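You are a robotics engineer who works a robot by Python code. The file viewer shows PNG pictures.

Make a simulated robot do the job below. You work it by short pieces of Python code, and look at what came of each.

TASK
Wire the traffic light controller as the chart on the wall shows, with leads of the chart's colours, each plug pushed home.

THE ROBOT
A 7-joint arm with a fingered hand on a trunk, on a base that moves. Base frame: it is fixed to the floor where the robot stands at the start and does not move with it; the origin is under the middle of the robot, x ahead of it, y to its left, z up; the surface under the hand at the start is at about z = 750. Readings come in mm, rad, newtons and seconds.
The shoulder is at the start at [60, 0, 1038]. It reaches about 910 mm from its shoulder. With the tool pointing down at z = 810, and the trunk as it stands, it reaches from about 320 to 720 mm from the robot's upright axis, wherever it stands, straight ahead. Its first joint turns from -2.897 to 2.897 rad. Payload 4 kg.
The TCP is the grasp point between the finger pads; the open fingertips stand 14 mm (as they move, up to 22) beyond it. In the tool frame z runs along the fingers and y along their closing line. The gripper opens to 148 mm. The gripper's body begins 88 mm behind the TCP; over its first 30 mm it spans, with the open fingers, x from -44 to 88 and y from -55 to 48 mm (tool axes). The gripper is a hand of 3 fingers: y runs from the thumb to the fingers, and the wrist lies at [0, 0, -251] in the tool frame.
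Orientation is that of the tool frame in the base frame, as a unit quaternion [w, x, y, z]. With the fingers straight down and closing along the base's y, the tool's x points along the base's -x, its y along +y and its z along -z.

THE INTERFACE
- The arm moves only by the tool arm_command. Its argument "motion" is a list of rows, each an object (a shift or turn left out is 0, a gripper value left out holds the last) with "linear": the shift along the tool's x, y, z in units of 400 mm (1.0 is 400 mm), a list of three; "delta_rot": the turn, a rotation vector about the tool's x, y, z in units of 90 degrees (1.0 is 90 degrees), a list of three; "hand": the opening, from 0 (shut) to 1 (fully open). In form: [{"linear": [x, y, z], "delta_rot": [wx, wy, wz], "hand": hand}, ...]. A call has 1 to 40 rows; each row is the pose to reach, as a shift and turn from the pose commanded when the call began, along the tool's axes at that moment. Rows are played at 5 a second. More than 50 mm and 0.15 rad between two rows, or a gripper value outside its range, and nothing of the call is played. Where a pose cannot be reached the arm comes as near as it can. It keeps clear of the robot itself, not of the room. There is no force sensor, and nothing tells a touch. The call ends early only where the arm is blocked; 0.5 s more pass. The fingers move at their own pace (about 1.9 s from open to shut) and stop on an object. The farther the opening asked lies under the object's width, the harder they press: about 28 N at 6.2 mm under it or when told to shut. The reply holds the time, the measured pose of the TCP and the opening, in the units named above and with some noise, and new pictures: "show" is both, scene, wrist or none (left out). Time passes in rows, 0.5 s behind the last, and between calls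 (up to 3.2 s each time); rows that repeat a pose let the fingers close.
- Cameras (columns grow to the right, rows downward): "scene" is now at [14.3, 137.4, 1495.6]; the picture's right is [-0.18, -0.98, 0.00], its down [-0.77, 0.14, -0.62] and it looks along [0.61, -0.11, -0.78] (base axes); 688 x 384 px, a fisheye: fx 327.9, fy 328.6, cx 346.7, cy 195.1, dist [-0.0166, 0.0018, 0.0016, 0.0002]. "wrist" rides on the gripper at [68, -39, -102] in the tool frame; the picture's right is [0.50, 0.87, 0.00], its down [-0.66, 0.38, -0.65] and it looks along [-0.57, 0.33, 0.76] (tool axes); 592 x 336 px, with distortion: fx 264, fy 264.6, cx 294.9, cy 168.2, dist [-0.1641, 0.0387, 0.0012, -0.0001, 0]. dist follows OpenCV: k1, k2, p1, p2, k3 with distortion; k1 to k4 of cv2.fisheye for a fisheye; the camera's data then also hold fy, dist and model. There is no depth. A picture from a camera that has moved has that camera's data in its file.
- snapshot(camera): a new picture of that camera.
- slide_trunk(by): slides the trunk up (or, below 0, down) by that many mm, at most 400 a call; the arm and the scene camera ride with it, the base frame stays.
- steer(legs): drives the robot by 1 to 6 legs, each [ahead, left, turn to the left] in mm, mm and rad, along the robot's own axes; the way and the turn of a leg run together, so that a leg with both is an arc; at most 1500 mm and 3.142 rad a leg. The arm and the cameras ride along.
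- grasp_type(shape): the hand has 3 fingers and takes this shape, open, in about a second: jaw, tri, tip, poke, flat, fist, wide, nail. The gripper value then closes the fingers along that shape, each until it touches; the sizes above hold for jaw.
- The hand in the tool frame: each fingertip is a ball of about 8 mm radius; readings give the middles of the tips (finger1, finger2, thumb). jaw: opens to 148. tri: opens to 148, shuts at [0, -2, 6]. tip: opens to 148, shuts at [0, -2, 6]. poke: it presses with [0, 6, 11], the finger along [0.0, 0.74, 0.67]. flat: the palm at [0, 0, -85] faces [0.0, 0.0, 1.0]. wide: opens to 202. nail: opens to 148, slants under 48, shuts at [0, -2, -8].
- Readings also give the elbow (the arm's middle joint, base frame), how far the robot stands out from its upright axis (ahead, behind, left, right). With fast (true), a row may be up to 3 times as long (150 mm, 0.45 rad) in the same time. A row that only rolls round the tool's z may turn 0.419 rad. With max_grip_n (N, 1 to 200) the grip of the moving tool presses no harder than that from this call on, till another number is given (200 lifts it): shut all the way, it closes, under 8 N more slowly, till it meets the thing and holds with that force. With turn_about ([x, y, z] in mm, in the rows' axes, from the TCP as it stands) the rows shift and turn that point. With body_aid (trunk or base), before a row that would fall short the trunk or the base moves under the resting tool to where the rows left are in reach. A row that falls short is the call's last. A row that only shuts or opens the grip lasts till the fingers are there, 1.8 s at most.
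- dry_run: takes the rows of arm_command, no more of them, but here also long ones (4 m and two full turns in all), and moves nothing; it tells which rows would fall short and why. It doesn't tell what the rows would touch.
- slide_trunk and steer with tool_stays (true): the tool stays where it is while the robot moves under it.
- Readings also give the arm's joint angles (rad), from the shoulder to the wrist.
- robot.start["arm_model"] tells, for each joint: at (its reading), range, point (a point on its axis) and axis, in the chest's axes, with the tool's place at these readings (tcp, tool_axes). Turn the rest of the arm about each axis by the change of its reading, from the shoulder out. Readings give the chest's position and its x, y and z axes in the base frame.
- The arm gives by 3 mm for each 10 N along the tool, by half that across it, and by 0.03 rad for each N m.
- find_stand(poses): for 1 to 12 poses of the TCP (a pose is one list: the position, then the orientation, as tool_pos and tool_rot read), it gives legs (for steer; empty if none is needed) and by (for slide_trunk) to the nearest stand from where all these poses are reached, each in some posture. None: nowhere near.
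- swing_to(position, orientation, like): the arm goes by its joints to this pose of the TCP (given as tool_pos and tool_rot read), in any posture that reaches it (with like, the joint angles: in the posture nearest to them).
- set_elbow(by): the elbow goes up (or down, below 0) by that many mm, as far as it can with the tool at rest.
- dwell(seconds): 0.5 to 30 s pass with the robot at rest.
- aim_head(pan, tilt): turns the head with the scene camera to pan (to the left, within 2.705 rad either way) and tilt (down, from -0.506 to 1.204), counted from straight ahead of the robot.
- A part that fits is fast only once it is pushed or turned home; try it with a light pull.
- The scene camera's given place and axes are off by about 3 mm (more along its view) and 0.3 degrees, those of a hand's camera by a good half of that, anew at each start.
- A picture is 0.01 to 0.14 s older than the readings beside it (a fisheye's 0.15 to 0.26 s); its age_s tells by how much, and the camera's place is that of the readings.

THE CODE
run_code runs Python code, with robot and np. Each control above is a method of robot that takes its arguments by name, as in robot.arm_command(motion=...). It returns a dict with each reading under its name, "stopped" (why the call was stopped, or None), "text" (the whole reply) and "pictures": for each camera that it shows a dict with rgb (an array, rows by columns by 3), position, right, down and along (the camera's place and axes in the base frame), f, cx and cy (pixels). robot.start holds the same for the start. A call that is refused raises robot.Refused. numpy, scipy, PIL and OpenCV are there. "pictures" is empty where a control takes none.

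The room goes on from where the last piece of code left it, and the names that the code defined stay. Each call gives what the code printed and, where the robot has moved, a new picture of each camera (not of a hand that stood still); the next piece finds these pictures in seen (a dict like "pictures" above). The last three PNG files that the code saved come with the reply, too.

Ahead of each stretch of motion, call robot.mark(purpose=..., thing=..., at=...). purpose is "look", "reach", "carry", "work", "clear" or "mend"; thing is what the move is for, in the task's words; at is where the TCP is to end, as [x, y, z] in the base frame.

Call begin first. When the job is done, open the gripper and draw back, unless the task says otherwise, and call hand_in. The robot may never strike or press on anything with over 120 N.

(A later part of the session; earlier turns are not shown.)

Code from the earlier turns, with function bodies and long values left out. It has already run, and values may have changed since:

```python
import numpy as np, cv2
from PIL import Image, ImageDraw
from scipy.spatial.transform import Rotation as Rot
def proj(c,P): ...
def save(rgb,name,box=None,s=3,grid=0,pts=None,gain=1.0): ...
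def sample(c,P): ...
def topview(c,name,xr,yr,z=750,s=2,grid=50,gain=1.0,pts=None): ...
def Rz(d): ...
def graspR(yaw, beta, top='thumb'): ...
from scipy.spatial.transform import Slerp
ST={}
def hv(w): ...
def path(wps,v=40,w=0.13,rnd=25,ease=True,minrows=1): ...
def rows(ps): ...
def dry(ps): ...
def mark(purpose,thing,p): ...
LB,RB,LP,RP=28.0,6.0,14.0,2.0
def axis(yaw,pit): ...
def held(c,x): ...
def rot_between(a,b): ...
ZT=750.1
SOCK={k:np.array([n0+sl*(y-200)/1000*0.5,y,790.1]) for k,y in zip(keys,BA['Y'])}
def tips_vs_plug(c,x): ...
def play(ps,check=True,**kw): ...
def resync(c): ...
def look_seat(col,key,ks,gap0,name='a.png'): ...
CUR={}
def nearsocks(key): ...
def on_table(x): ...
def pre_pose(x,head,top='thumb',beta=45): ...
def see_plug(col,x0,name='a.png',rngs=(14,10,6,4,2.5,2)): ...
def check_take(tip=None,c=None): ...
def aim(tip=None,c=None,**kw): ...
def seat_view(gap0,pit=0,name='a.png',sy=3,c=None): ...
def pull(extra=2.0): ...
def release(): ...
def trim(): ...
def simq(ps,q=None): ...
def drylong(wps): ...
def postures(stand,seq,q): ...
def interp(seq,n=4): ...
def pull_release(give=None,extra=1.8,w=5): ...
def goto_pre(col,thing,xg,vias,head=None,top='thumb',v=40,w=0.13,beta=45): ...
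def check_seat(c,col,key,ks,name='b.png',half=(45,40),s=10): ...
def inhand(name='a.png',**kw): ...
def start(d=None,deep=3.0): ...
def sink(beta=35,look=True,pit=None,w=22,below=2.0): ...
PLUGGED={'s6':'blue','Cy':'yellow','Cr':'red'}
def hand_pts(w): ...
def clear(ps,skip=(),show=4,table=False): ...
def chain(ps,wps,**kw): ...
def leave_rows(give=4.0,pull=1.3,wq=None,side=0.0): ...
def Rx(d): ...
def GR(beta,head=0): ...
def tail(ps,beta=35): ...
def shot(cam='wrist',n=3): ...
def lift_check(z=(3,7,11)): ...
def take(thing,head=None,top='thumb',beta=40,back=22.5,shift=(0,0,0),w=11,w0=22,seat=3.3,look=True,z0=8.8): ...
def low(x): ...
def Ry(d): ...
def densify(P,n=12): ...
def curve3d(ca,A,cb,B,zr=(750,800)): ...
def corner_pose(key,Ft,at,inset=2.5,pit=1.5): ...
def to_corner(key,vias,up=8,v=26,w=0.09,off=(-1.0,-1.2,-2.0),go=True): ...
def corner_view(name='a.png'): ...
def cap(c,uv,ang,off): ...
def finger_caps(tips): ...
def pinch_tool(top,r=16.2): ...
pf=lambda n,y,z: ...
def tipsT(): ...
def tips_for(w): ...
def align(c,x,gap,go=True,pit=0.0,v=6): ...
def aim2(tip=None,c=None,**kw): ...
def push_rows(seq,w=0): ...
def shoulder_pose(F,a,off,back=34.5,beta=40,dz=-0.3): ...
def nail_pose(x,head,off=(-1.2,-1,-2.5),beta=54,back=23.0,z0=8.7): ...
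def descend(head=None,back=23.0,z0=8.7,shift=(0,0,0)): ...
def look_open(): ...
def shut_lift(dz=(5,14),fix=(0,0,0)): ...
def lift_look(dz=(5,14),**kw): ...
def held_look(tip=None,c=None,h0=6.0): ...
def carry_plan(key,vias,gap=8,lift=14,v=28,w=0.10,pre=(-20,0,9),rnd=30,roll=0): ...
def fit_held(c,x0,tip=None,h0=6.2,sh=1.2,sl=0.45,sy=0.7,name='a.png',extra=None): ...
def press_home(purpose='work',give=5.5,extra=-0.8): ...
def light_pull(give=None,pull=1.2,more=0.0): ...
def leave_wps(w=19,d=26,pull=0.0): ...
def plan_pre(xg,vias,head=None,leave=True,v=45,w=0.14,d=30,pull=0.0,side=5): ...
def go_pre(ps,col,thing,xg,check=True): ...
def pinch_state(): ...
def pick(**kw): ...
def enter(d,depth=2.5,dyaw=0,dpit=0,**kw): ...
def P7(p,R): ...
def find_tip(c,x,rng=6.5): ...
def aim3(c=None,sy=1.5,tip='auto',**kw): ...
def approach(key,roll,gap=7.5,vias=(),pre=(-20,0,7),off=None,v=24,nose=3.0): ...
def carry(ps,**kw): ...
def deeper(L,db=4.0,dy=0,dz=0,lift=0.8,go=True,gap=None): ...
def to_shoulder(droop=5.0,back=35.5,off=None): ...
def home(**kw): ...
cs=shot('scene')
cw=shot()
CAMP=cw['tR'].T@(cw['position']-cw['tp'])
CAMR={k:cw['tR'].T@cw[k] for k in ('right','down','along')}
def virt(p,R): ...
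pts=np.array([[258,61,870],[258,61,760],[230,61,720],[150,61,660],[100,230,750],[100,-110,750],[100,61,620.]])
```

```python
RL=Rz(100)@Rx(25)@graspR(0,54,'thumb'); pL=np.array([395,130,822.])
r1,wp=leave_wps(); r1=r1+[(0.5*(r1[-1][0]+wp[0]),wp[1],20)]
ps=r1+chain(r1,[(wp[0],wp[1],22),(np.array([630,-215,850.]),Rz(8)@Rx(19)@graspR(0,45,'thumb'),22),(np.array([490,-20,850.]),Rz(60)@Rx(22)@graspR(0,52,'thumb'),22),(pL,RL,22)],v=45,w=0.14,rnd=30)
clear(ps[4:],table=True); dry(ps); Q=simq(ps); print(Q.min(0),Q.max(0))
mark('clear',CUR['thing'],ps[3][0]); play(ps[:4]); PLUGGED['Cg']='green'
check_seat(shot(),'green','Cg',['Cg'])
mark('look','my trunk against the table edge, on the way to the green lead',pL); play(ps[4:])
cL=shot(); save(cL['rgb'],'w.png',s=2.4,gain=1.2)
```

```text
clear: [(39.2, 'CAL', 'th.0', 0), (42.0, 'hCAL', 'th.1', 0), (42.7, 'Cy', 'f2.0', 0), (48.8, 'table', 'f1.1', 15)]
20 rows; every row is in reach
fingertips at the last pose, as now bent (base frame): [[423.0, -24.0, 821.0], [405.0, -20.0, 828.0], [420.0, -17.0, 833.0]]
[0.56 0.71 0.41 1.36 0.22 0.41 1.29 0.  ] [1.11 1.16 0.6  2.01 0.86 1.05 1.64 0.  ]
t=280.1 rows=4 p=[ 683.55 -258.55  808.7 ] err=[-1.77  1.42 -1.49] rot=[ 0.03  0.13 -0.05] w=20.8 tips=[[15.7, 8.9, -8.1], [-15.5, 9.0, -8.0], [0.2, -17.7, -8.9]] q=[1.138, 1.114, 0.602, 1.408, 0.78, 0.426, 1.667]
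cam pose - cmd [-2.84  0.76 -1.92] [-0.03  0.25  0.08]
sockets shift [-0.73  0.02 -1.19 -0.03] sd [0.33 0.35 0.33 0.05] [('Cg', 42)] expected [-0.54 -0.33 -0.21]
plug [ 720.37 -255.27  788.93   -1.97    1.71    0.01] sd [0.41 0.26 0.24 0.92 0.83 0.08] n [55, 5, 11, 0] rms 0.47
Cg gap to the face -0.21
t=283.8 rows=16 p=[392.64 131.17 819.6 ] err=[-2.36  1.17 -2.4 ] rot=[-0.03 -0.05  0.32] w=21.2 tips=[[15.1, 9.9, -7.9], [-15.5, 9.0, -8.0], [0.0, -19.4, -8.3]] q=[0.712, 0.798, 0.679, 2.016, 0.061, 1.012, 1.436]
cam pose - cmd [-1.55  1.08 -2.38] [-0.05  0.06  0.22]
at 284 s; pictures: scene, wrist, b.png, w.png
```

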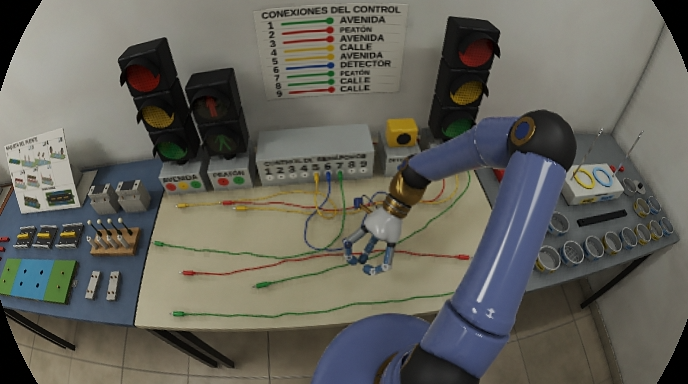

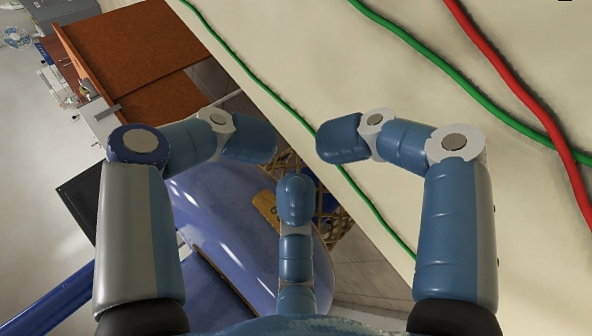

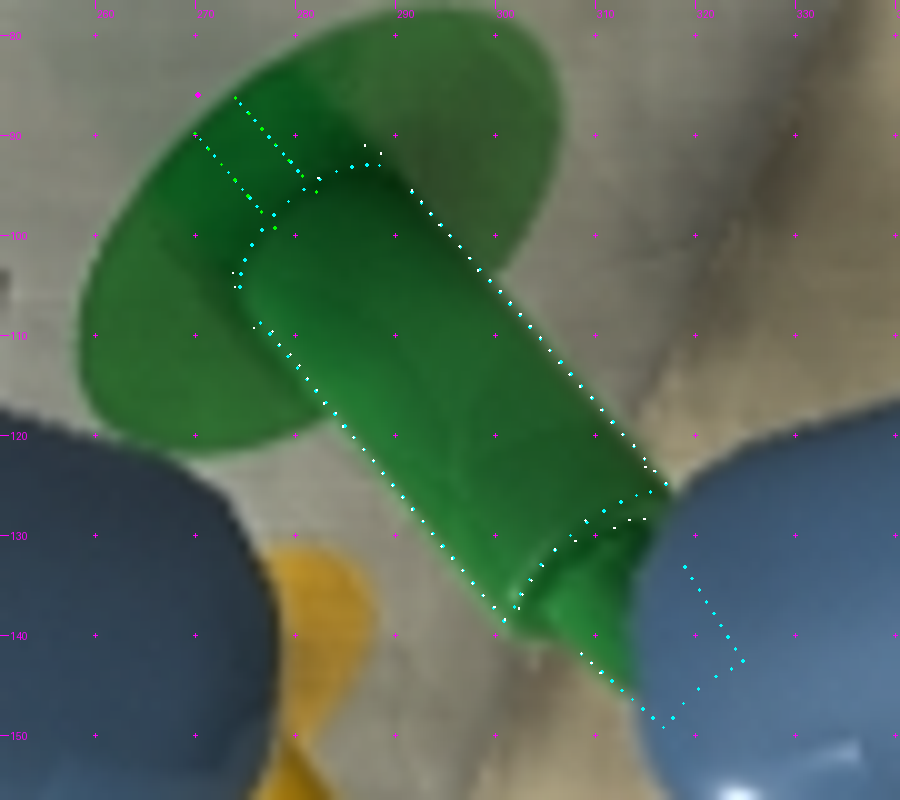

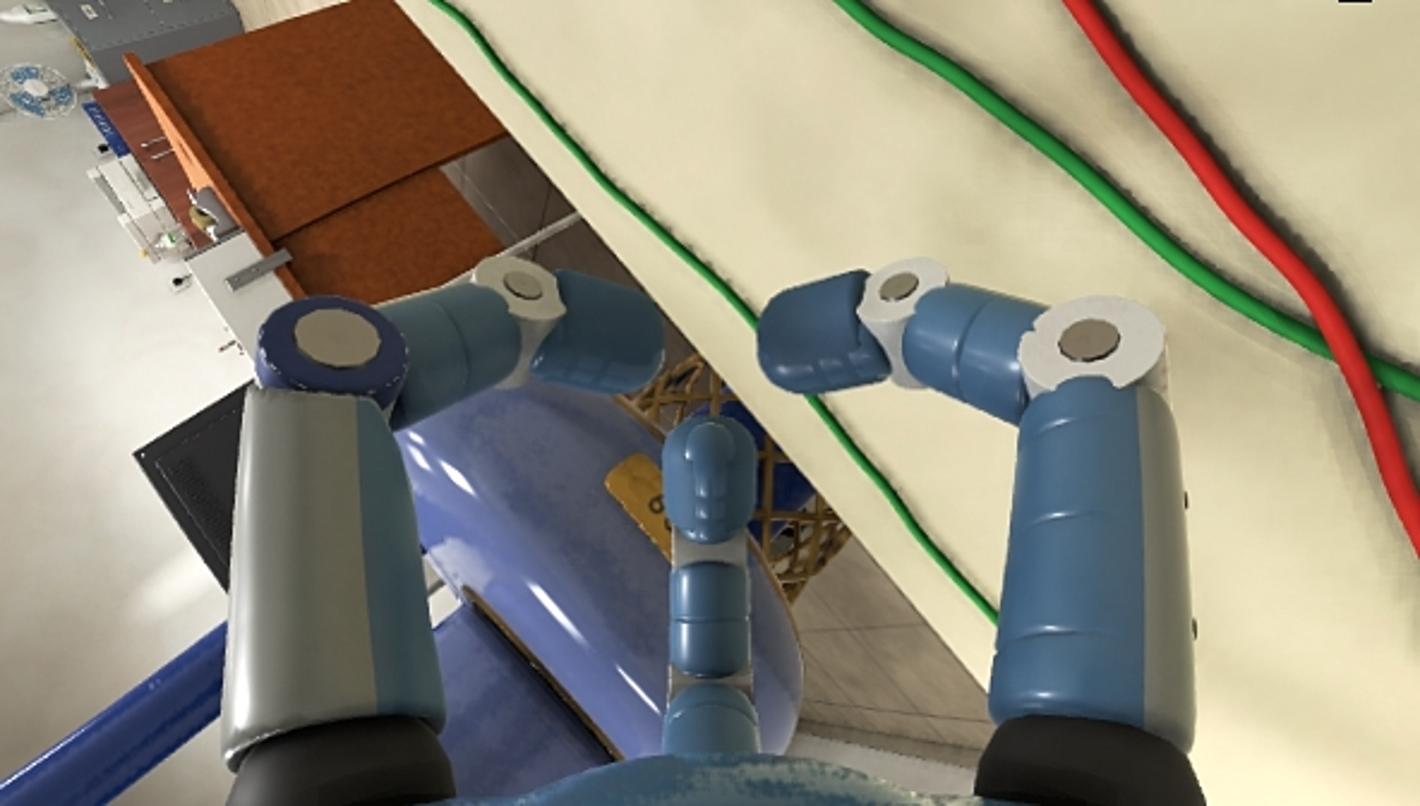

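```python
def view_back(c,name,n,yr,zr,s=3,grid=20,gain=1.3):
    ys=np.arange(yr[0],yr[1],1/s); zs=np.arange(zr[1],zr[0],-1/s)
    P=np.stack(np.broadcast_arrays(n,ys[None,:],zs[:,None]),-1).astype(float)
    im=Image.fromarray(np.clip(sample(c,P)*gain,0,255).astype(np.uint8)); D=ImageDraw.Draw(im)
    for z in range(int(np.ceil(zr[0]/grid))*grid,int(zr[1]),grid): D.text((2,(zr[1]-z)*s-5),str(z),fill=(255,0,255)); D.line([22,(zr[1]-z)*s,30,(zr[1]-z)*s],fill=(255,0,255))
    for y in range(int(np.ceil(yr[0]/(2*grid)))*2*grid,int(yr[1]),2*grid): D.text(((y-yr[0])*s-8,2),str(y),fill=(255,0,255)); D.line([(y-yr[0])*s,12,(y-yr[0])*s,20],fill=(255,0,255))
    im.save(name)
print(cL['position'])
view_back(cL,'v.png',96,(-220,340),(560,960),s=2.4)
```

```text
[503.85 121.71 887.78]
at 284 s; pictures: v.png
```

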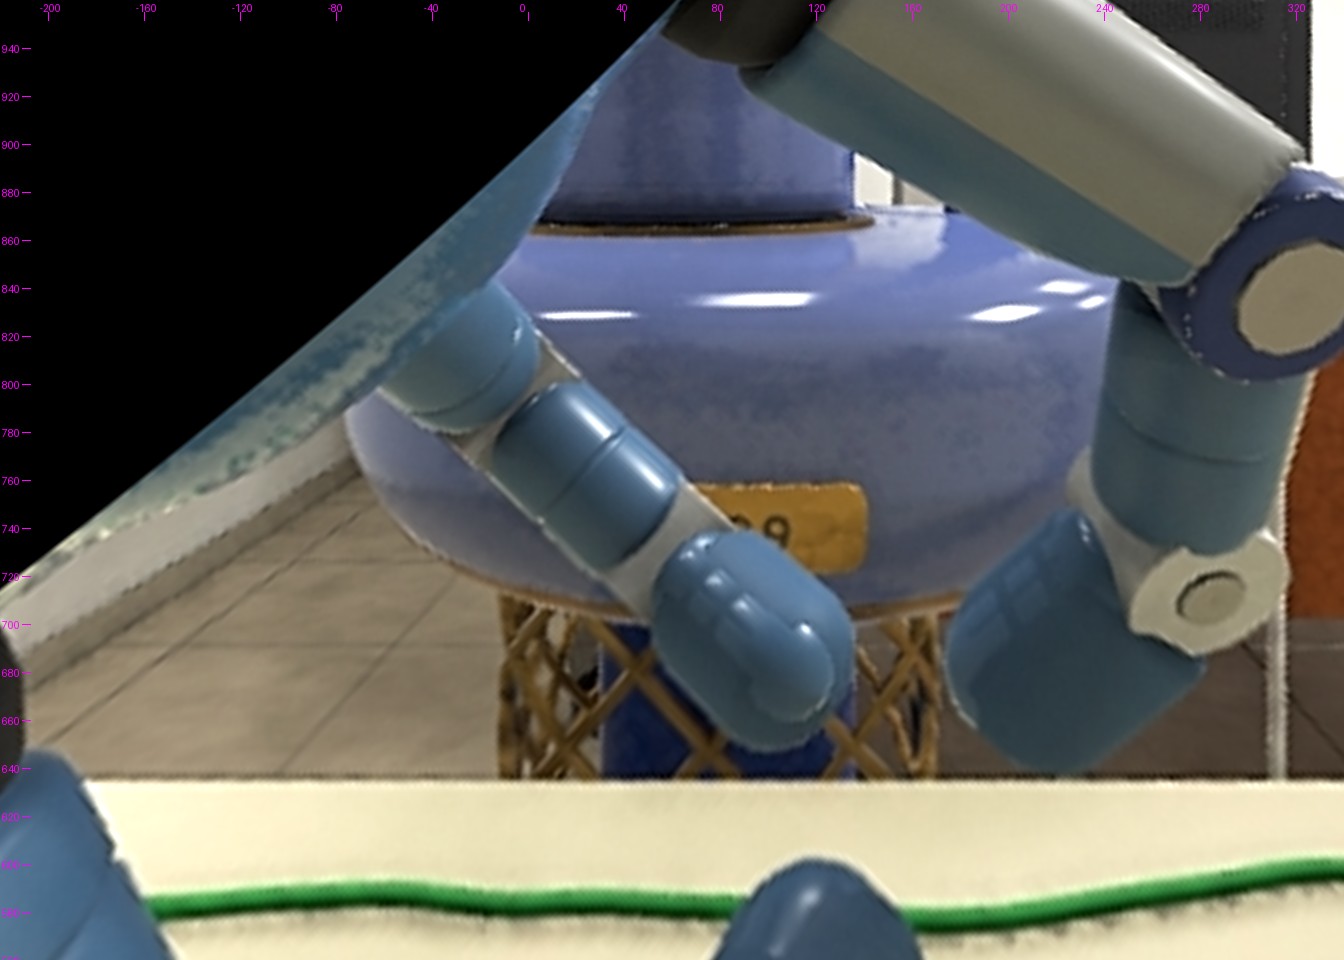

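```python
xg=np.array([390,385,756.1,101,0.])
ps=plan_pre(xg,[((398,270,815),Rz(101)@Rx(8)@graspR(0,54,'thumb'),0)],leave=False)
x=go_pre(ps,'green','second green lead, left plug',xg)
```

```text
clear: [(29.0, 'table', 'f1.1', 7), (180.5, 's7', 'cam', 0), (186.8, 's6', 'cam', 0), (191.9, 'CTL', 'cam', 0)]
8 rows; every row is in reach
fingertips at the last pose, as now bent (base frame): [[514.0, 190.0, 786.0], [483.0, 196.0, 786.0], [502.0, 216.0, 803.0]]
q range [0.25 0.74 0.68 2.03 0.08 0.22 1.39 0.  ] [0.7  0.83 0.81 2.2  0.33 0.99 1.43 0.  ]
t=285.7 rows=8 p=[397.99 366.57 784.2 ] err=[-2.55  2.44 -2.61] rot=[-0.42  0.15  0.16] w=21.2 tips=[[15.1, 9.9, -7.9], [-15.5, 9.0, -8.0], [0.0, -19.4, -8.3]] q=[0.262, 0.852, 0.82, 2.18, 0.169, 0.206, 1.545]
cam pose - cmd [-3.23 -0.01 -3.12] [-0.38  0.15  0.21]
plug [388.99 384.11 755.83 100.37   0.04  -0.2 ] sd [0.25 0.17 0.4  0.49 0.69 0.1 ] n [43, 13, 0, 18] rms 0.34
at 286 s; pictures: scene, wrist, a.png
```

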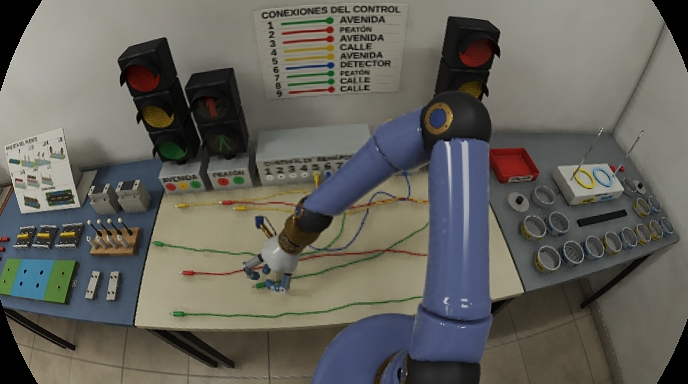

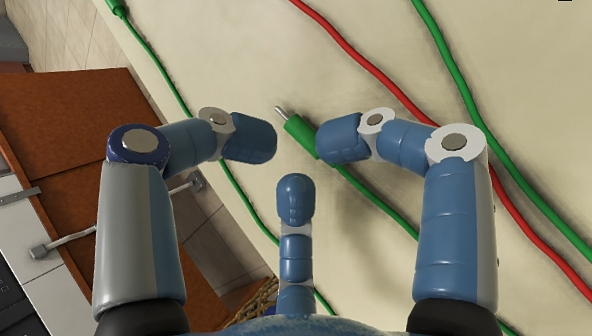

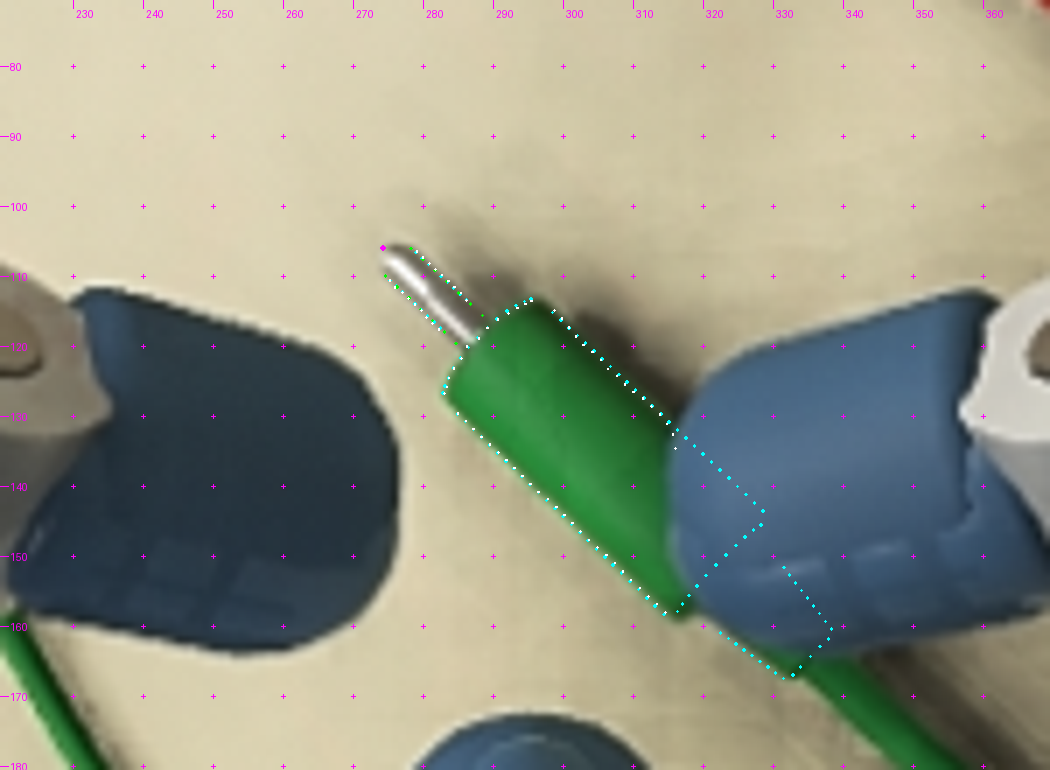

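```python
def descend(head=None,back=24.0,z0=8.7,shift=(0,0,0)):
    c,x=CUR['c'],CUR['x']; head=x[3] if head is None else head
    off=0.5*(c['tp']+c['rp'])-c['cp']; off[:2]=(c['tp']-c['cp'])[:2]
    pg,R=nail_pose(x,head,off,back=back,z0=z0); pg=pg+shift
    ps=path([(pg+[0,0,12]-R[:,2]*3,R,22),(pg,R,22)],v=11,w=0.1,rnd=5)
    clear(ps[-1:],show=2); mark('reach',CUR['thing'],pg); play(ps)
    return look_open()
def pinch_state():
    c,x=CUR['c'],CUR['x']; a=axis(x[3],0); M=c['tp']+c['tR']@np.array([0,9.3,-8.0]); lf=np.array([-a[1],a[0],0])
    return (x[:3]-M)@a,(M-x[:3])@lf,M[2]-ZT
def pick(**kw):
    descend(**kw); b,l,h=pinch_state(); print('nominal pinch',round(b,1),round(l,1),round(h,1))
    if not(21<b<26.5 and abs(l)<2.0 and h<11.3): print('NOT CENTRED'); return
    a=axis(CUR['x'][3],0); lf=np.array([-a[1],a[0],0])
    shut_lift(fix=a*np.clip((b-24)*0.7,-1,1)-lf*l*0.7)
    if not 7<ST['rd']['grip_width']<14: print('ODD WIDTH'); return
    return lift_look()
x=pick()
```

```text
clear: [(229.9, 'CTL', 'cam', 0), (239.4, 'PEA', 'cam', 0)]
t=286.9 rows=5 p=[393.11 374.37 758.5 ] err=[-1.09  1.09 -1.47] rot=[-0.38  0.01  0.13] w=21.2 tips=[[15.1, 9.9, -7.9], [-15.5, 9.0, -8.0], [0.0, -19.4, -8.3]] q=[0.215, 0.923, 0.784, 2.175, 0.166, 0.127, 1.531]
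cam pose - cmd [-1.59  0.57 -1.39] [-0.29  0.05  0.41]
plug [389.38 385.35 755.76 100.32   0.13   0.06] sd [0.34 0.14 0.5  0.46 0.67 0.1 ] n [58, 9, 14, 9] rms 0.49
  tip behind front 24.4 offset [16.05  2.91  3.47] dist 16.7
  tip behind front 24.0 offset [-14.06  -2.57   4.13] dist 14.9
  tip behind front 0.9 offset [ 1.05  0.14 20.88] dist 20.9
pinch: back 24.2 left -1.0 height 9.4
nominal pinch 24.1 -1.2 9.5
t=287.6 rows=1 p=[392.08 371.65 756.7 ] err=[-1.27 -1.55 -2.07] rot=[-0.38  0.01  0.13] w=10.0 tips=[[11.6, 6.3, -7.1], [-13.0, 6.6, -8.0], [0.4, -13.0, -8.0]] q=[0.215, 0.923, 0.782, 2.18, 0.166, 0.122, 1.529]
cam pose - cmd [-2.13 -1.39 -0.77] [-0.47  0.02  0.31]
plug [388.31 385.11 755.93  99.31   1.22   0.07] sd [0.44 0.2  0.66 1.21 1.91 0.13] n [43, 4, 12, 9] rms 0.48
  tip behind front 22.5 offset [12.4   1.93  4.64] dist 13.4
  tip behind front 23.8 offset [-11.85  -2.06   5.27] dist 13.1
  tip behind front 7.3 offset [ 1.05 -0.18 16.29] dist 16.3
t=288.5 rows=2 p=[393.2  373.55 770.1 ] err=[-0.15  0.35 -3.87] rot=[-0.38  0.01  0.13] w=9.8 tips=[[10.8, 5.6, -8.0], [-12.7, 6.2, -8.3], [-0.3, -11.0, -10.3]] q=[0.227, 0.885, 0.801, 2.189, 0.182, 0.148, 1.539]
cam pose - cmd [-1.41 -0.71 -3.47] [-0.34  0.07  0.29]
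plug [388.53 385.88 768.04 100.4   -2.97   0.12] sd [0.35 0.15 0.54 0.56 0.89 0.11] n [39, 6, 11, 13] rms 0.45
held: back 23.6 lat 0.3 up -4.4 yaw -0.3 pitch -2.6 tip in tool [ -0.81 -20.69  18.77]
at 288 s; pictures: scene, wrist, b.png, a.png
```

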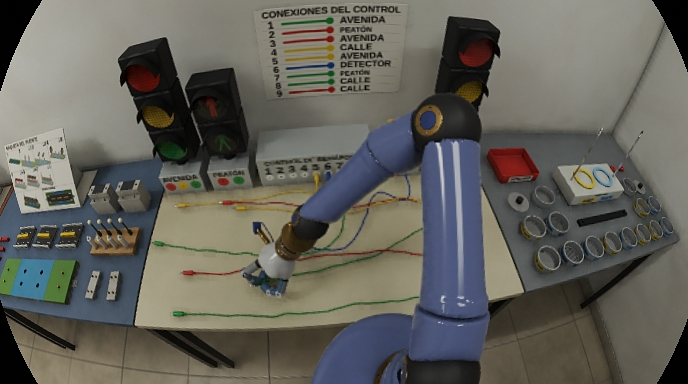

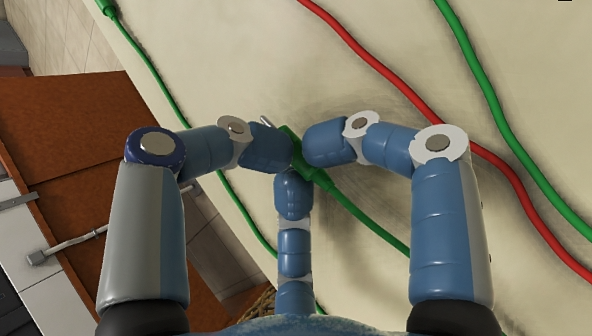

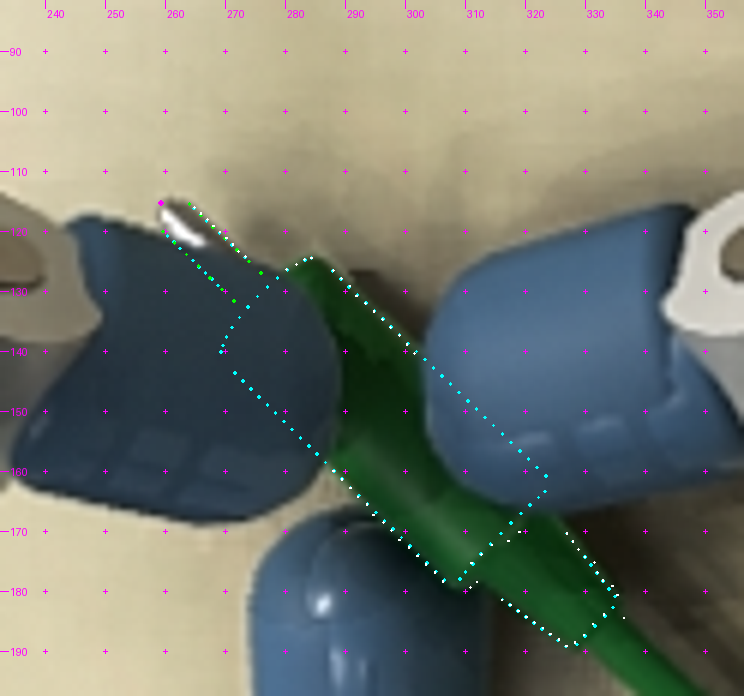

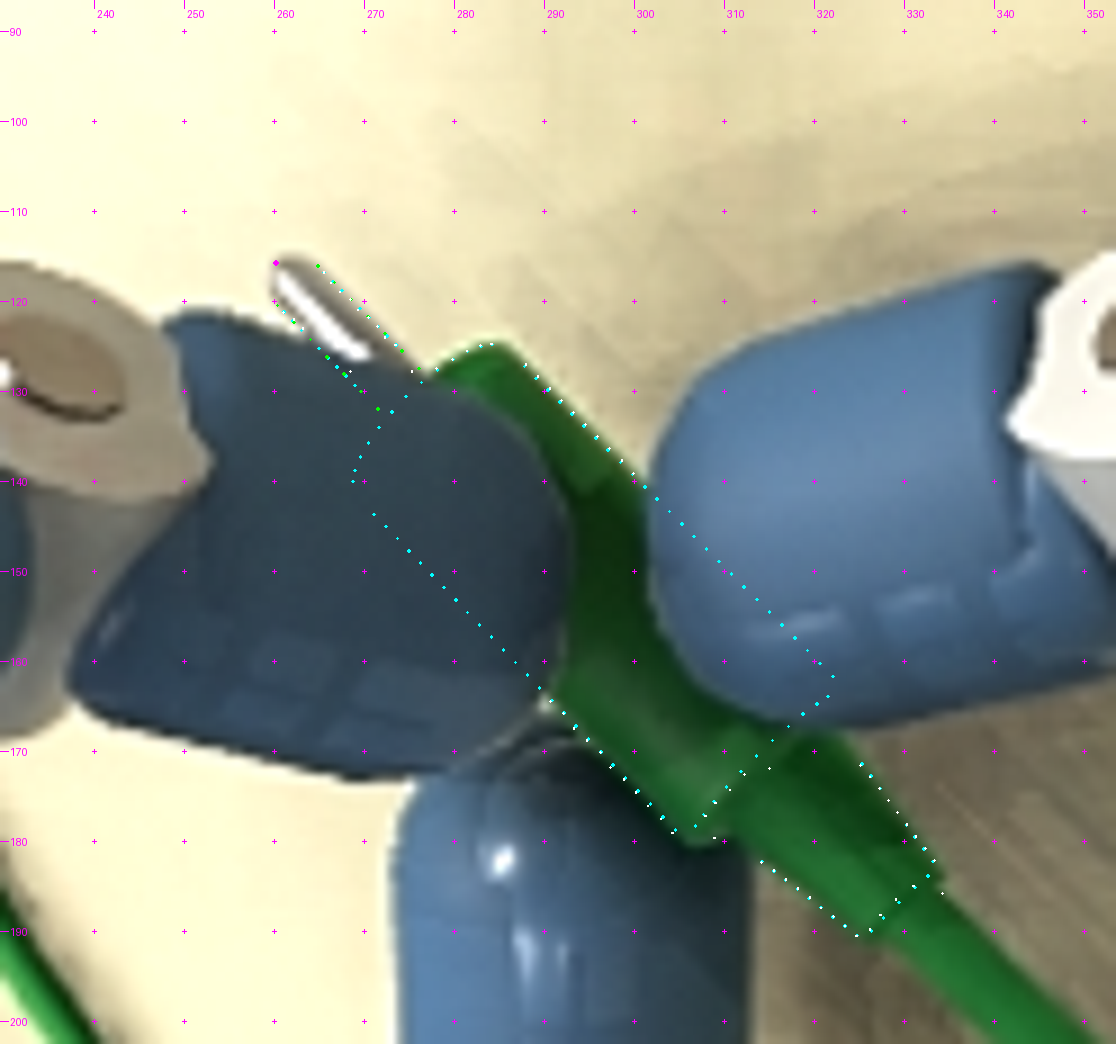

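```python
def carry_plan(key,vias,roll=0,gap=7.5,lift=14,v=28,w=0.10,pre=(-20,0,8),rnd=30,nose=2.5,off=None,brel=46.5):
    CUR.update(roll=roll,key=key); F2,a2=held(CUR['cl'],CUR['xl']); M=np.array([0,5.7,-8.2]); s=(F2-M)@a2
    at=np.array([0,-np.sin(np.radians(brel)),np.cos(np.radians(brel))]); dn=np.array([0,at[2],-at[1]])
    Ft=M+at*(s+0.3)+dn*4.3; CUR['Ft'],CUR['at']=Ft,at
    off=(0.5*(CUR['cl']['tp']+CUR['cl']['rp'])-CUR['cl']['cp'])*[1,1,0]+[0,0,-2] if off is None else off
    R0=GR(brel); RI=rot_between(R0@at,Rx(roll)@axis(0,nose))@R0
    pI=SOCK[key]+[-0.7-gap,0.3,-0.6]-RI@(Ft+at*LP)-off; CUR['pI']=pI; p0,R0=ST['p'].copy(),ST['R']
    wps=[(p0+(lift if np.ndim(lift) else [0,0,lift]),R0,0)]+[(np.array(p,float),Rz(h)@Rx(r)@graspR(0,b,'thumb'),None) for p,h,r,b in vias]+[(pI+pre,RI,None),(pI,RI,None)]
    ps=path(wps,v=v,w=w,rnd=rnd)
    print('pI',pI); clear(ps,table=True); dry(ps); Q=simq(ps); print('q range',Q.min(0),Q.max(0),'end',Q[-1])
    return ps
CUR['ks']=['s8','s9']
ps=carry_plan('s8',[((450,300,815),66,5,52),((570,160,822),18,20,47)],roll=27)
d=carry(ps)
```

```text
pI [686.17 109.43 792.44]
clear: [(13.4, 's7', 'f2.0', 22), (17.2, 'CTL', 'th.1', 22), (22.1, 'table', 'f1.1', 22), (37.4, 's6', 'f2.1', 22)]
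23 rows; every row is in reach
fingertips at the last pose, as now bent (base frame): [[668.0, -140.0, 788.0], [676.0, -118.0, 798.0], [679.0, -139.0, 804.0]]
q range [ 0.24  0.8   0.81  1.99  0.21 -0.58  1.51  0.  ] [1.07 1.43 1.23 2.36 0.75 0.17 1.81 0.  ] end [ 1.    1.43  1.22  1.99  0.65 -0.56  1.81  0.  ]
t=293.5 rows=23 p=[684.78 111.67 790.9 ] err=[-1.4   2.24 -1.54] rot=[0.05 0.05 0.22] w=8.8 tips=[[10.8, 5.3, -8.2], [-12.3, 5.9, -8.9], [1.4, -10.4, -8.7]] q=[0.937, 1.292, 1.093, 1.991, 0.506, -0.468, 2.087]
cam pose - cmd [-0.98  1.38 -1.51] [0.21 0.17 0.45]
plug [699.26 111.72 792.63  -1.96   6.81   0.1 ] sd [0.25 0.6  0.35 1.31 0.78 0.11] n [39, 4, 11, 9] rms 0.49
held: back 23.8 lat 0.5 up -3.8 yaw 1.1 pitch -2.7 tip in tool [ -1.76 -21.56  18.05]
tip edge at 1.5 strength 49 others [(np.float64(-0.75), 73)]
sockets shift [-1.05  0.   -0.4   0.04] sd [0.18 0.19 0.14 0.03] [('s8', 39), ('s9', 48)] expected [ 0.21 -0.43  0.01]
plug [699.29 111.43 792.79  -2.85   7.27   0.1 ] sd [0.25 0.46 0.25 0.77 0.46 0.11] n [39, 4, 10, 9] rms 0.47
held: back 23.8 lat 0.6 up -3.9 yaw 0.5 pitch -1.9 tip in tool [ -1.44 -21.89  17.72]
hole - pin tip [ 7.43 -1.31 -4.87] plug yaw,pitch [-2.85  7.27]
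at 294 s; pictures: scene, wrist, a.png
```

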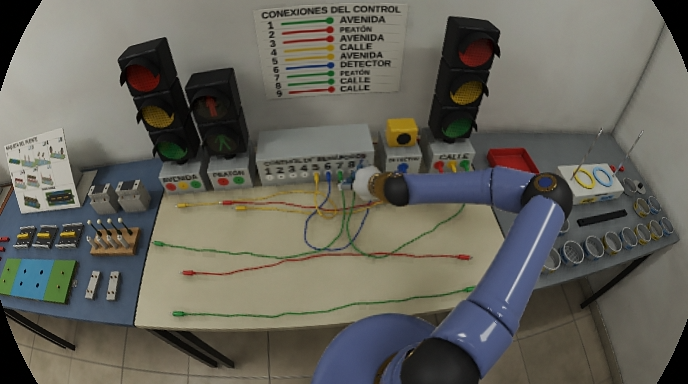

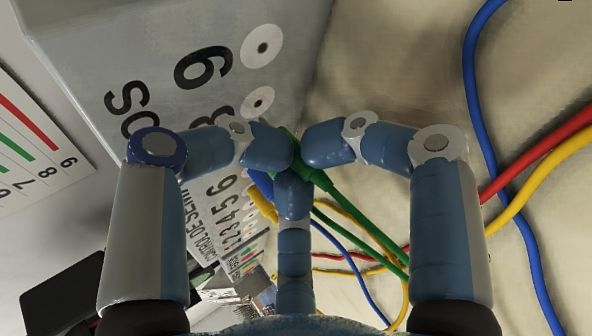

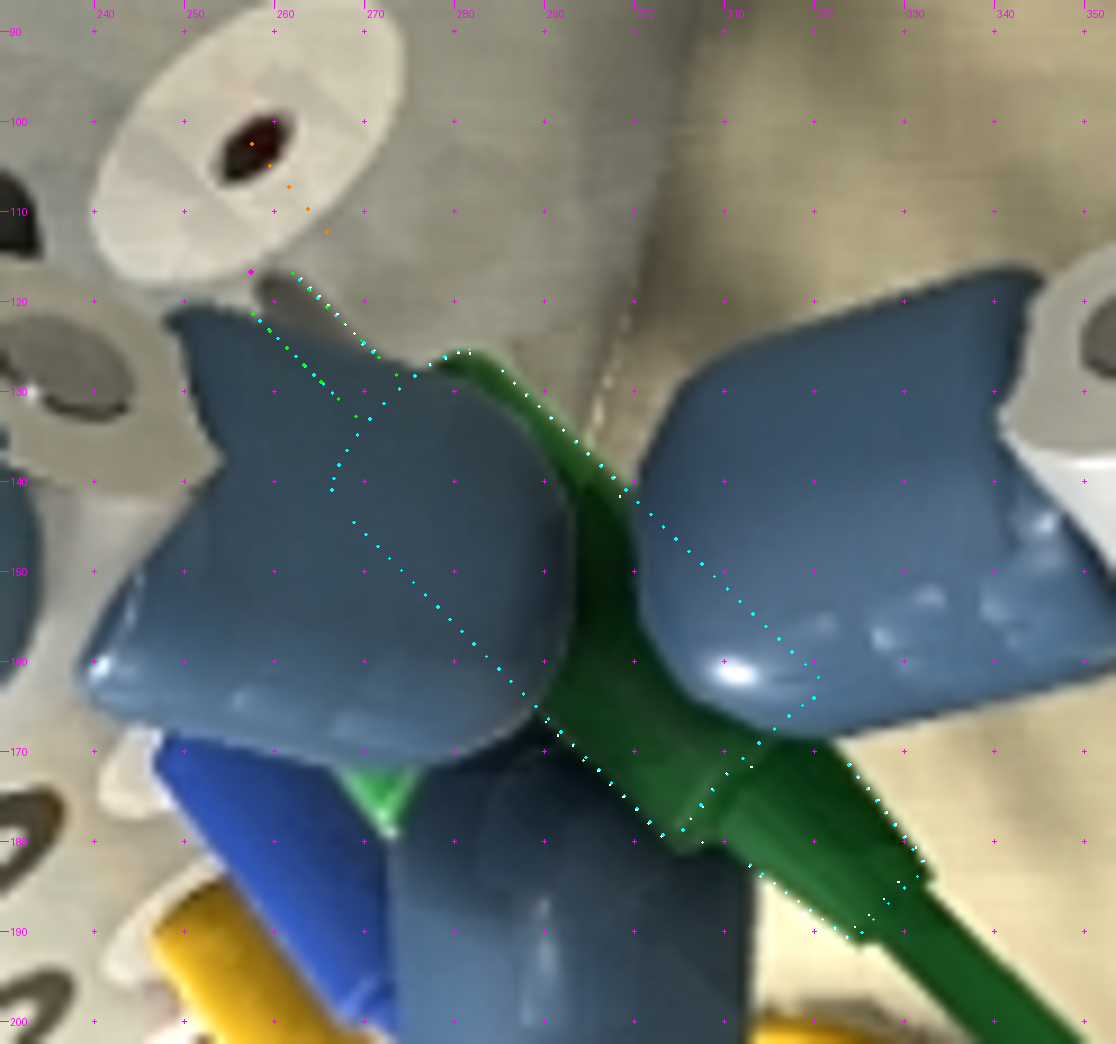

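```python
c=CUR['ca']
d=aim3(c=c,tip=(258.6,118.0),sy=3); d=aim3(c=c,tip=(258.6,118.0))
```

```text
sockets shift [-1.05  0.   -0.4   0.04] sd [0.18 0.19 0.14 0.03] [('s8', 39), ('s9', 48)] expected [ 0.21 -0.43  0.01]
plug [699.28 112.54 792.13   0.21   5.53   0.13] sd [0.25 0.46 0.26 0.75 0.45 0.11] n [39, 4, 11, 9] rms 0.51
held: back 23.9 lat 0.5 up -3.7 yaw 2.4 pitch -4.8 tip in tool [ -2.59 -20.64  19.03]
hole - pin tip [ 7.37 -3.16 -3.78] plug yaw,pitch [0.21 5.53]
sockets shift [-1.05  0.   -0.4   0.04] sd [0.18 0.19 0.14 0.03] [('s8', 39), ('s9', 48)] expected [ 0.21 -0.43  0.01]
plug [699.26 112.52 792.13  -0.15   5.71   0.13] sd [0.25 0.46 0.26 0.72 0.44 0.11] n [39, 4, 11, 9] rms 0.53
held: back 23.9 lat 0.6 up -3.8 yaw 2.2 pitch -4.5 tip in tool [ -2.52 -20.69  18.96]
hole - pin tip [ 7.39 -3.06 -3.83] plug yaw,pitch [-0.15  5.71]
at 294 s; pictures: a.png
```

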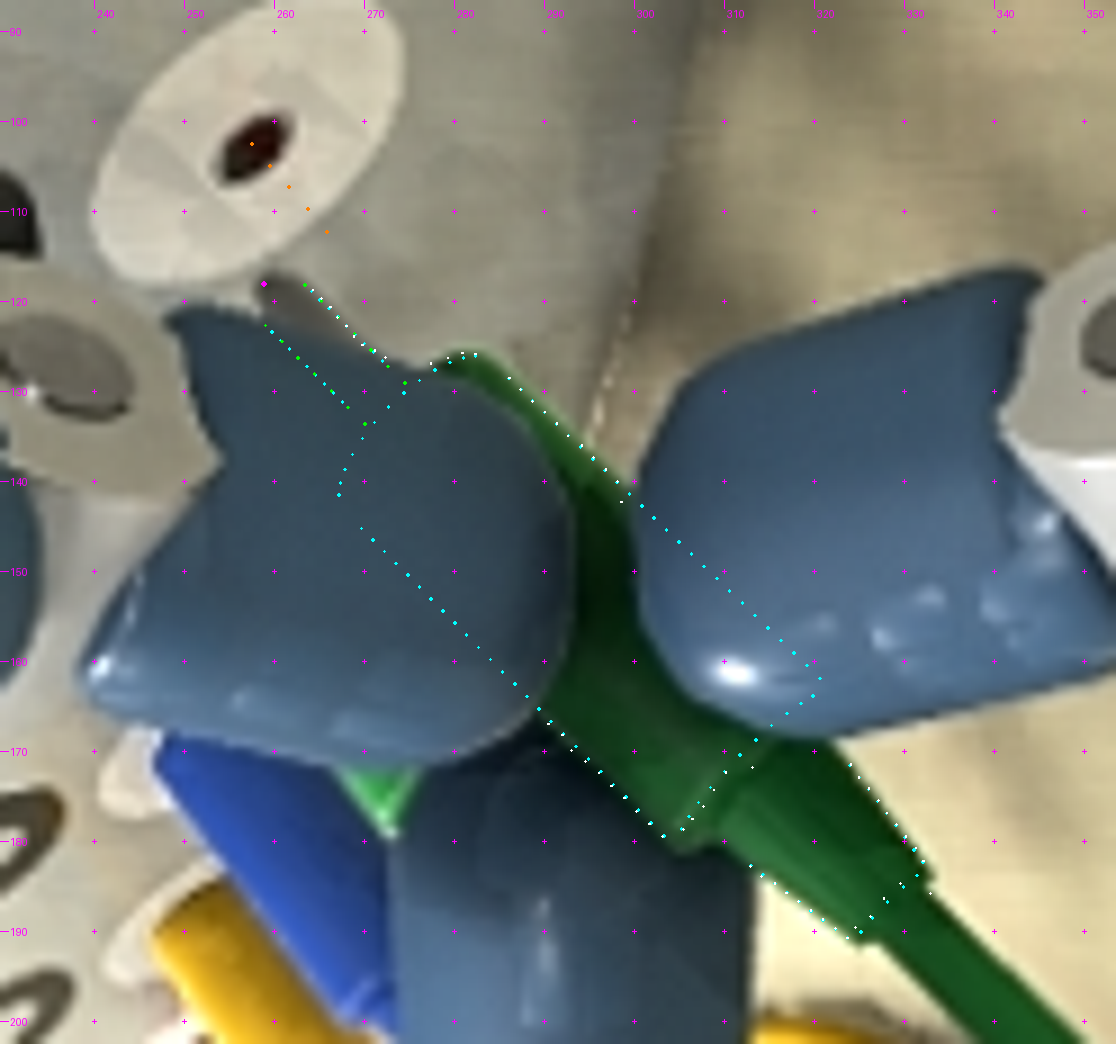

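```python
d=enter(np.array([7.4,-2.7,-4.0]),depth=2.5,dpit=-1.5,sy=2)
```

```text
clear: [(6.9, 's7', 'f2.0', 0), (7.6, 'CTL', 'th.1', 0)]
t=294.8 rows=4 p=[694.54 107.69 786.7 ] err=[-1.47  0.96 -2.47] rot=[-0.16 -0.23 -0.12] w=8.7 tips=[[10.8, 5.3, -8.2], [-12.3, 5.9, -8.9], [1.4, -10.4, -8.7]] q=[0.901, 1.264, 1.063, 1.941, 0.564, -0.428, 2.075]
cam pose - cmd [-0.42  2.1  -1.69] [-0.    0.01  0.08]
sockets shift [-0.23  1.09 -0.83  0.01] sd [0.19 0.22 0.16 0.03] [('s8', 24), ('s9', 48)] expected [0.53 0.57 0.39]
plug [709.67 110.4  788.52  -0.73   5.21   0.1 ] sd [0.26 0.65 0.4  1.33 0.82 0.11] n [39, 3, 11, 9] rms 0.56
held: back 23.8 lat 0.5 up -4.0 yaw 2.3 pitch -3.6 tip in tool [ -2.59 -20.93  18.65]
hole - pin tip [-2.2   0.29 -0.52] plug yaw,pitch [-0.73  5.21]
at 295 s; pictures: scene, wrist, a.png
```

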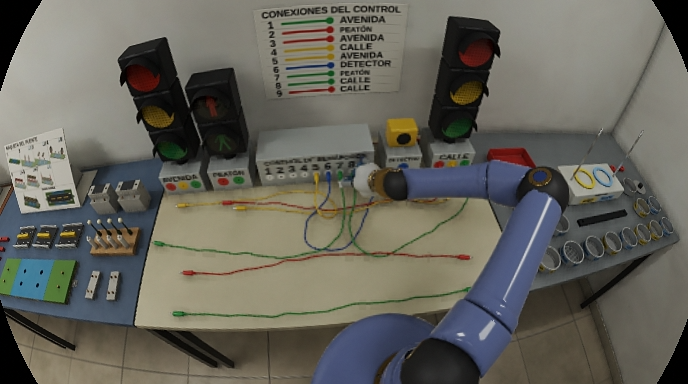

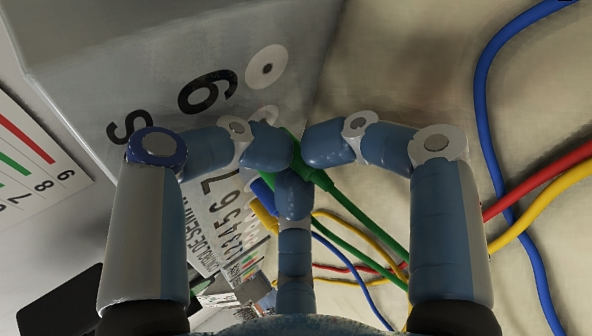

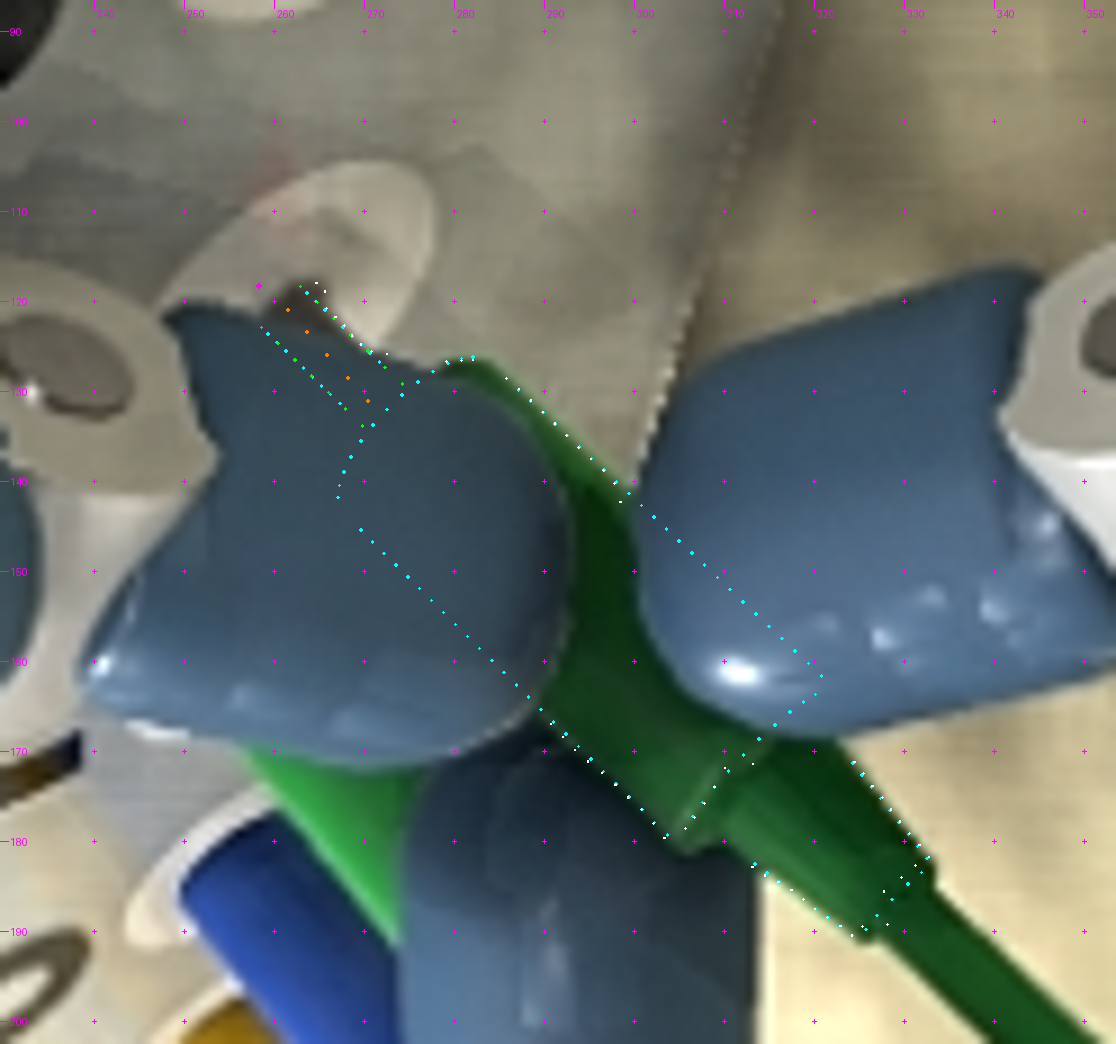

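```python
x=deeper(7.0,8,0,-0.2)
dep=LP-(CUR['S'][0]-x[0])
def to_shoulder(droop=4.3,back=35.2,off=None):
    c,x,S=CUR['cs'],CUR['xs'],CUR['S']; p0,R0=ST['p'].copy(),ST['R']; o=c['tp']-c['cp']; up=Rx(CUR['roll'])[:,2]
    off=np.array([(CUR['ca']['tp']-CUR['ca']['cp'])[0]*0.7-0.2,o[1],o[2]]) if off is None else off
    gap=S[0]-x[0]; a=axis(x[3]*0.5,droop); F=S-a*gap
    pS,RS=shoulder_pose(F,a,off,back=back,dz=0.2)
    Rm=Slerp([0,1],Rot.from_matrix([R0,RS]))(0.6).as_matrix(); D=pS-p0; b=2.0+max(0,off[0]-o[0])
    ps=[(p0+[-b,0,0]+up*0.3,R0,13),(p0+[D[0]*0.8,0,0]+D*[0,0.3,0.3],Rm,17),(pS,RS,17)]
    clear([(q+off,r,w) for q,r,w in ps],show=3,skip=(CUR['key'],))
    mark('work',CUR['thing']+' home in socket '+CUR['key'],pS); play(ps); x=seat_view(gap,droop,sy=3,name='b.png')
    c=CUR['cs']; a=axis(x[3],x[4]); M=c['tp']+c['tR']@np.array([0,8.2,-8.2]); s=(x[:3]-M)@a; d=M-(x[:3]-a*s)
    ok=32.5<s<38.5 and np.linalg.norm(d)<3.3 and CUR['S'][0]-x[0]<9.5 and abs(x[3])<6 and -2<x[4]<10; print('shoulder ok',ok,round(s,1),d); return ok
def home(**kw):
    if not to_shoulder(): return
    x=press_home(extra=-0.7)
    if CUR['S'][0]-x[0]<0.7: light_pull(give=-CUR['give']-1.2,pull=1.8)
    else: print('NOT HOME')
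if dep>5.5: home()
```

```text
clear: [(1.9, 's7', 'f2.1', 0), (5.0, 'CTL', 'th.1', 0), (29.8, 's6', 'f2.1', 0)]
t=295.8 rows=3 p=[699.86 106.54 789.9 ] err=[-2.83  0.4  -1.01] rot=[-0.22  0.27  0.12] w=8.9 tips=[[12.1, 3.9, -8.0], [-12.3, 5.9, -8.9], [0.3, -7.8, -11.1]] q=[0.955, 1.419, 1.141, 1.988, 0.347, -0.611, 2.117]
cam pose - cmd [-2.59  1.06 -1.84] [-0.11  0.34  0.23]
sockets shift [-1.12 -0.03 -0.93  0.04] sd [0.21 0.22 0.15 0.03] [('s8', 24), ('s9', 48)] expected [ 0.12  0.33 -0.41]
plug [714.4  109.57 788.88   0.09   3.4    0.13] sd [0.48 0.54 0.28 1.36 0.78 0.12] n [32, 6, 12, 9] rms 0.46
pin depth 7.87 yaw 0.1 pitch 3.4
  tip behind front 23.3 offset [  0.16 -13.85  -2.25] dist 14.0
  tip behind front 24.4 offset [-0.49  8.39  7.97] dist 11.6
  tip behind front 17.6 offset [-0.74 -8.44 12.68] dist 15.2
clear: [(3.5, 's7', 'f2.1', 0), (4.7, 'CTL', 'th.1', 0), (31.5, 's6', 'f2.1', 2)]
t=296.9 rows=3 p=[690.4  108.83 786.9 ] err=[-0.19  0.57 -1.29] rot=[ 0.05 -0.18 -0.11] w=16.9 tips=[[14.8, 6.7, -8.3], [-14.8, 7.2, -8.8], [0.2, -15.1, -9.1]] q=[0.965, 1.395, 1.129, 2.009, 0.377, -0.574, 2.107]
cam pose - cmd [-1.32  1.7  -1.1 ] [ 0.2  -0.15  0.05]
sockets shift [-1.19  0.6  -0.33  0.03] sd [0.22 0.21 0.14 0.03] [('s8', 28), ('s9', 48)] expected [-0.56  0.57  0.1 ]
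plug [713.76 110.13 789.14  -0.89   4.67  -0.02] sd [0.49 0.53 0.27 1.2  0.68 0.11] n [47, 10, 16, 12] rms 0.49
pin depth 7.29 yaw -0.9 pitch 4.7
  tip behind front 35.5 offset [  0.26 -13.98  -5.77] dist 15.1
  tip behind front 35.6 offset [-0.44 12.37  7.71] dist 14.6
  tip behind front 20.5 offset [-1.36 -8.62 15.02] dist 17.4
shoulder ok True 36.2 [-0.   -0.28 -0.04]
back 36.2 off [-0.   -0.28 -0.04] gap 6.7 push [15.04 -0.21  1.96]
t=299.2 rows=6 p=[695.3  108.82 789.2 ] err=[-10.33   0.26  -0.55] rot=[ 0.22 -0.06  0.28] w=7.0 tips=[[10.8, 6.5, -8.8], [-10.0, 6.8, -9.1], [-0.2, -6.1, -11.8]] q=[0.949, 1.382, 1.126, 1.977, 0.403, -0.545, 2.098]
cam pose - cmd [-10.59   0.11   0.63] [0.23 0.03 0.39]
sockets shift [-1.81 -0.4  -0.04  0.01] sd [0.21 0.21 0.15 0.03] [('s8', 28), ('s9', 48)] expected [-0.13 -0.08  0.59]
plug [719.78 109.06 789.82   0.07   1.54  -0.26] sd [0.41 0.49 0.27 1.21 0.72 0.13] n [33, 13, 2, 0] rms 0.5
pin depth 13.94 yaw 0.1 pitch 1.5
  tip behind front 35.7 offset [  0.09 -10.34  -2.81] dist 10.7
  tip behind front 36.0 offset [-0.19  8.16  6.68] dist 10.5
  tip behind front 29.5 offset [-0.33 -5.83 12.35] dist 13.7
give -10.5
t=300.0 rows=2 p=[694.05 109.32 790.3 ] err=[-0.52  1.52 -0.93] rot=[ 0.06 -0.15  0.07] w=4.2 tips=[[8.8, 3.7, -8.3], [-9.7, 4.8, -7.6], [0.3, -6.7, -11.1]] q=[0.96, 1.384, 1.131, 1.997, 0.393, -0.56, 2.1]
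cam pose - cmd [-1.82  1.33 -1.46] [ 0.24 -0.06  0.15]
sockets shift [-1.72  0.77 -0.75  0.03] sd [0.22 0.22 0.16 0.03] [('s8', 28), ('s9', 48)] expected [-0.65 -0.09 -0.26]
plug [720.19 110.34 789.22  -0.02   1.9   -0.32] sd [0.44 0.51 0.29 1.45 0.91 0.14] n [30, 13, 0, 2] rms 0.5
pin depth 14.27 yaw -0.0 pitch 1.9
  tip behind front 36.2 offset [ -0.   -10.22  -0.06] dist 10.2
  tip behind front 36.2 offset [-0.24  6.82  7.26] dist 10.0
  tip behind front 31.2 offset [-0.41 -7.12 12.35] dist 14.3
at 300 s; pictures: scene, wrist, b.png, a.png
```

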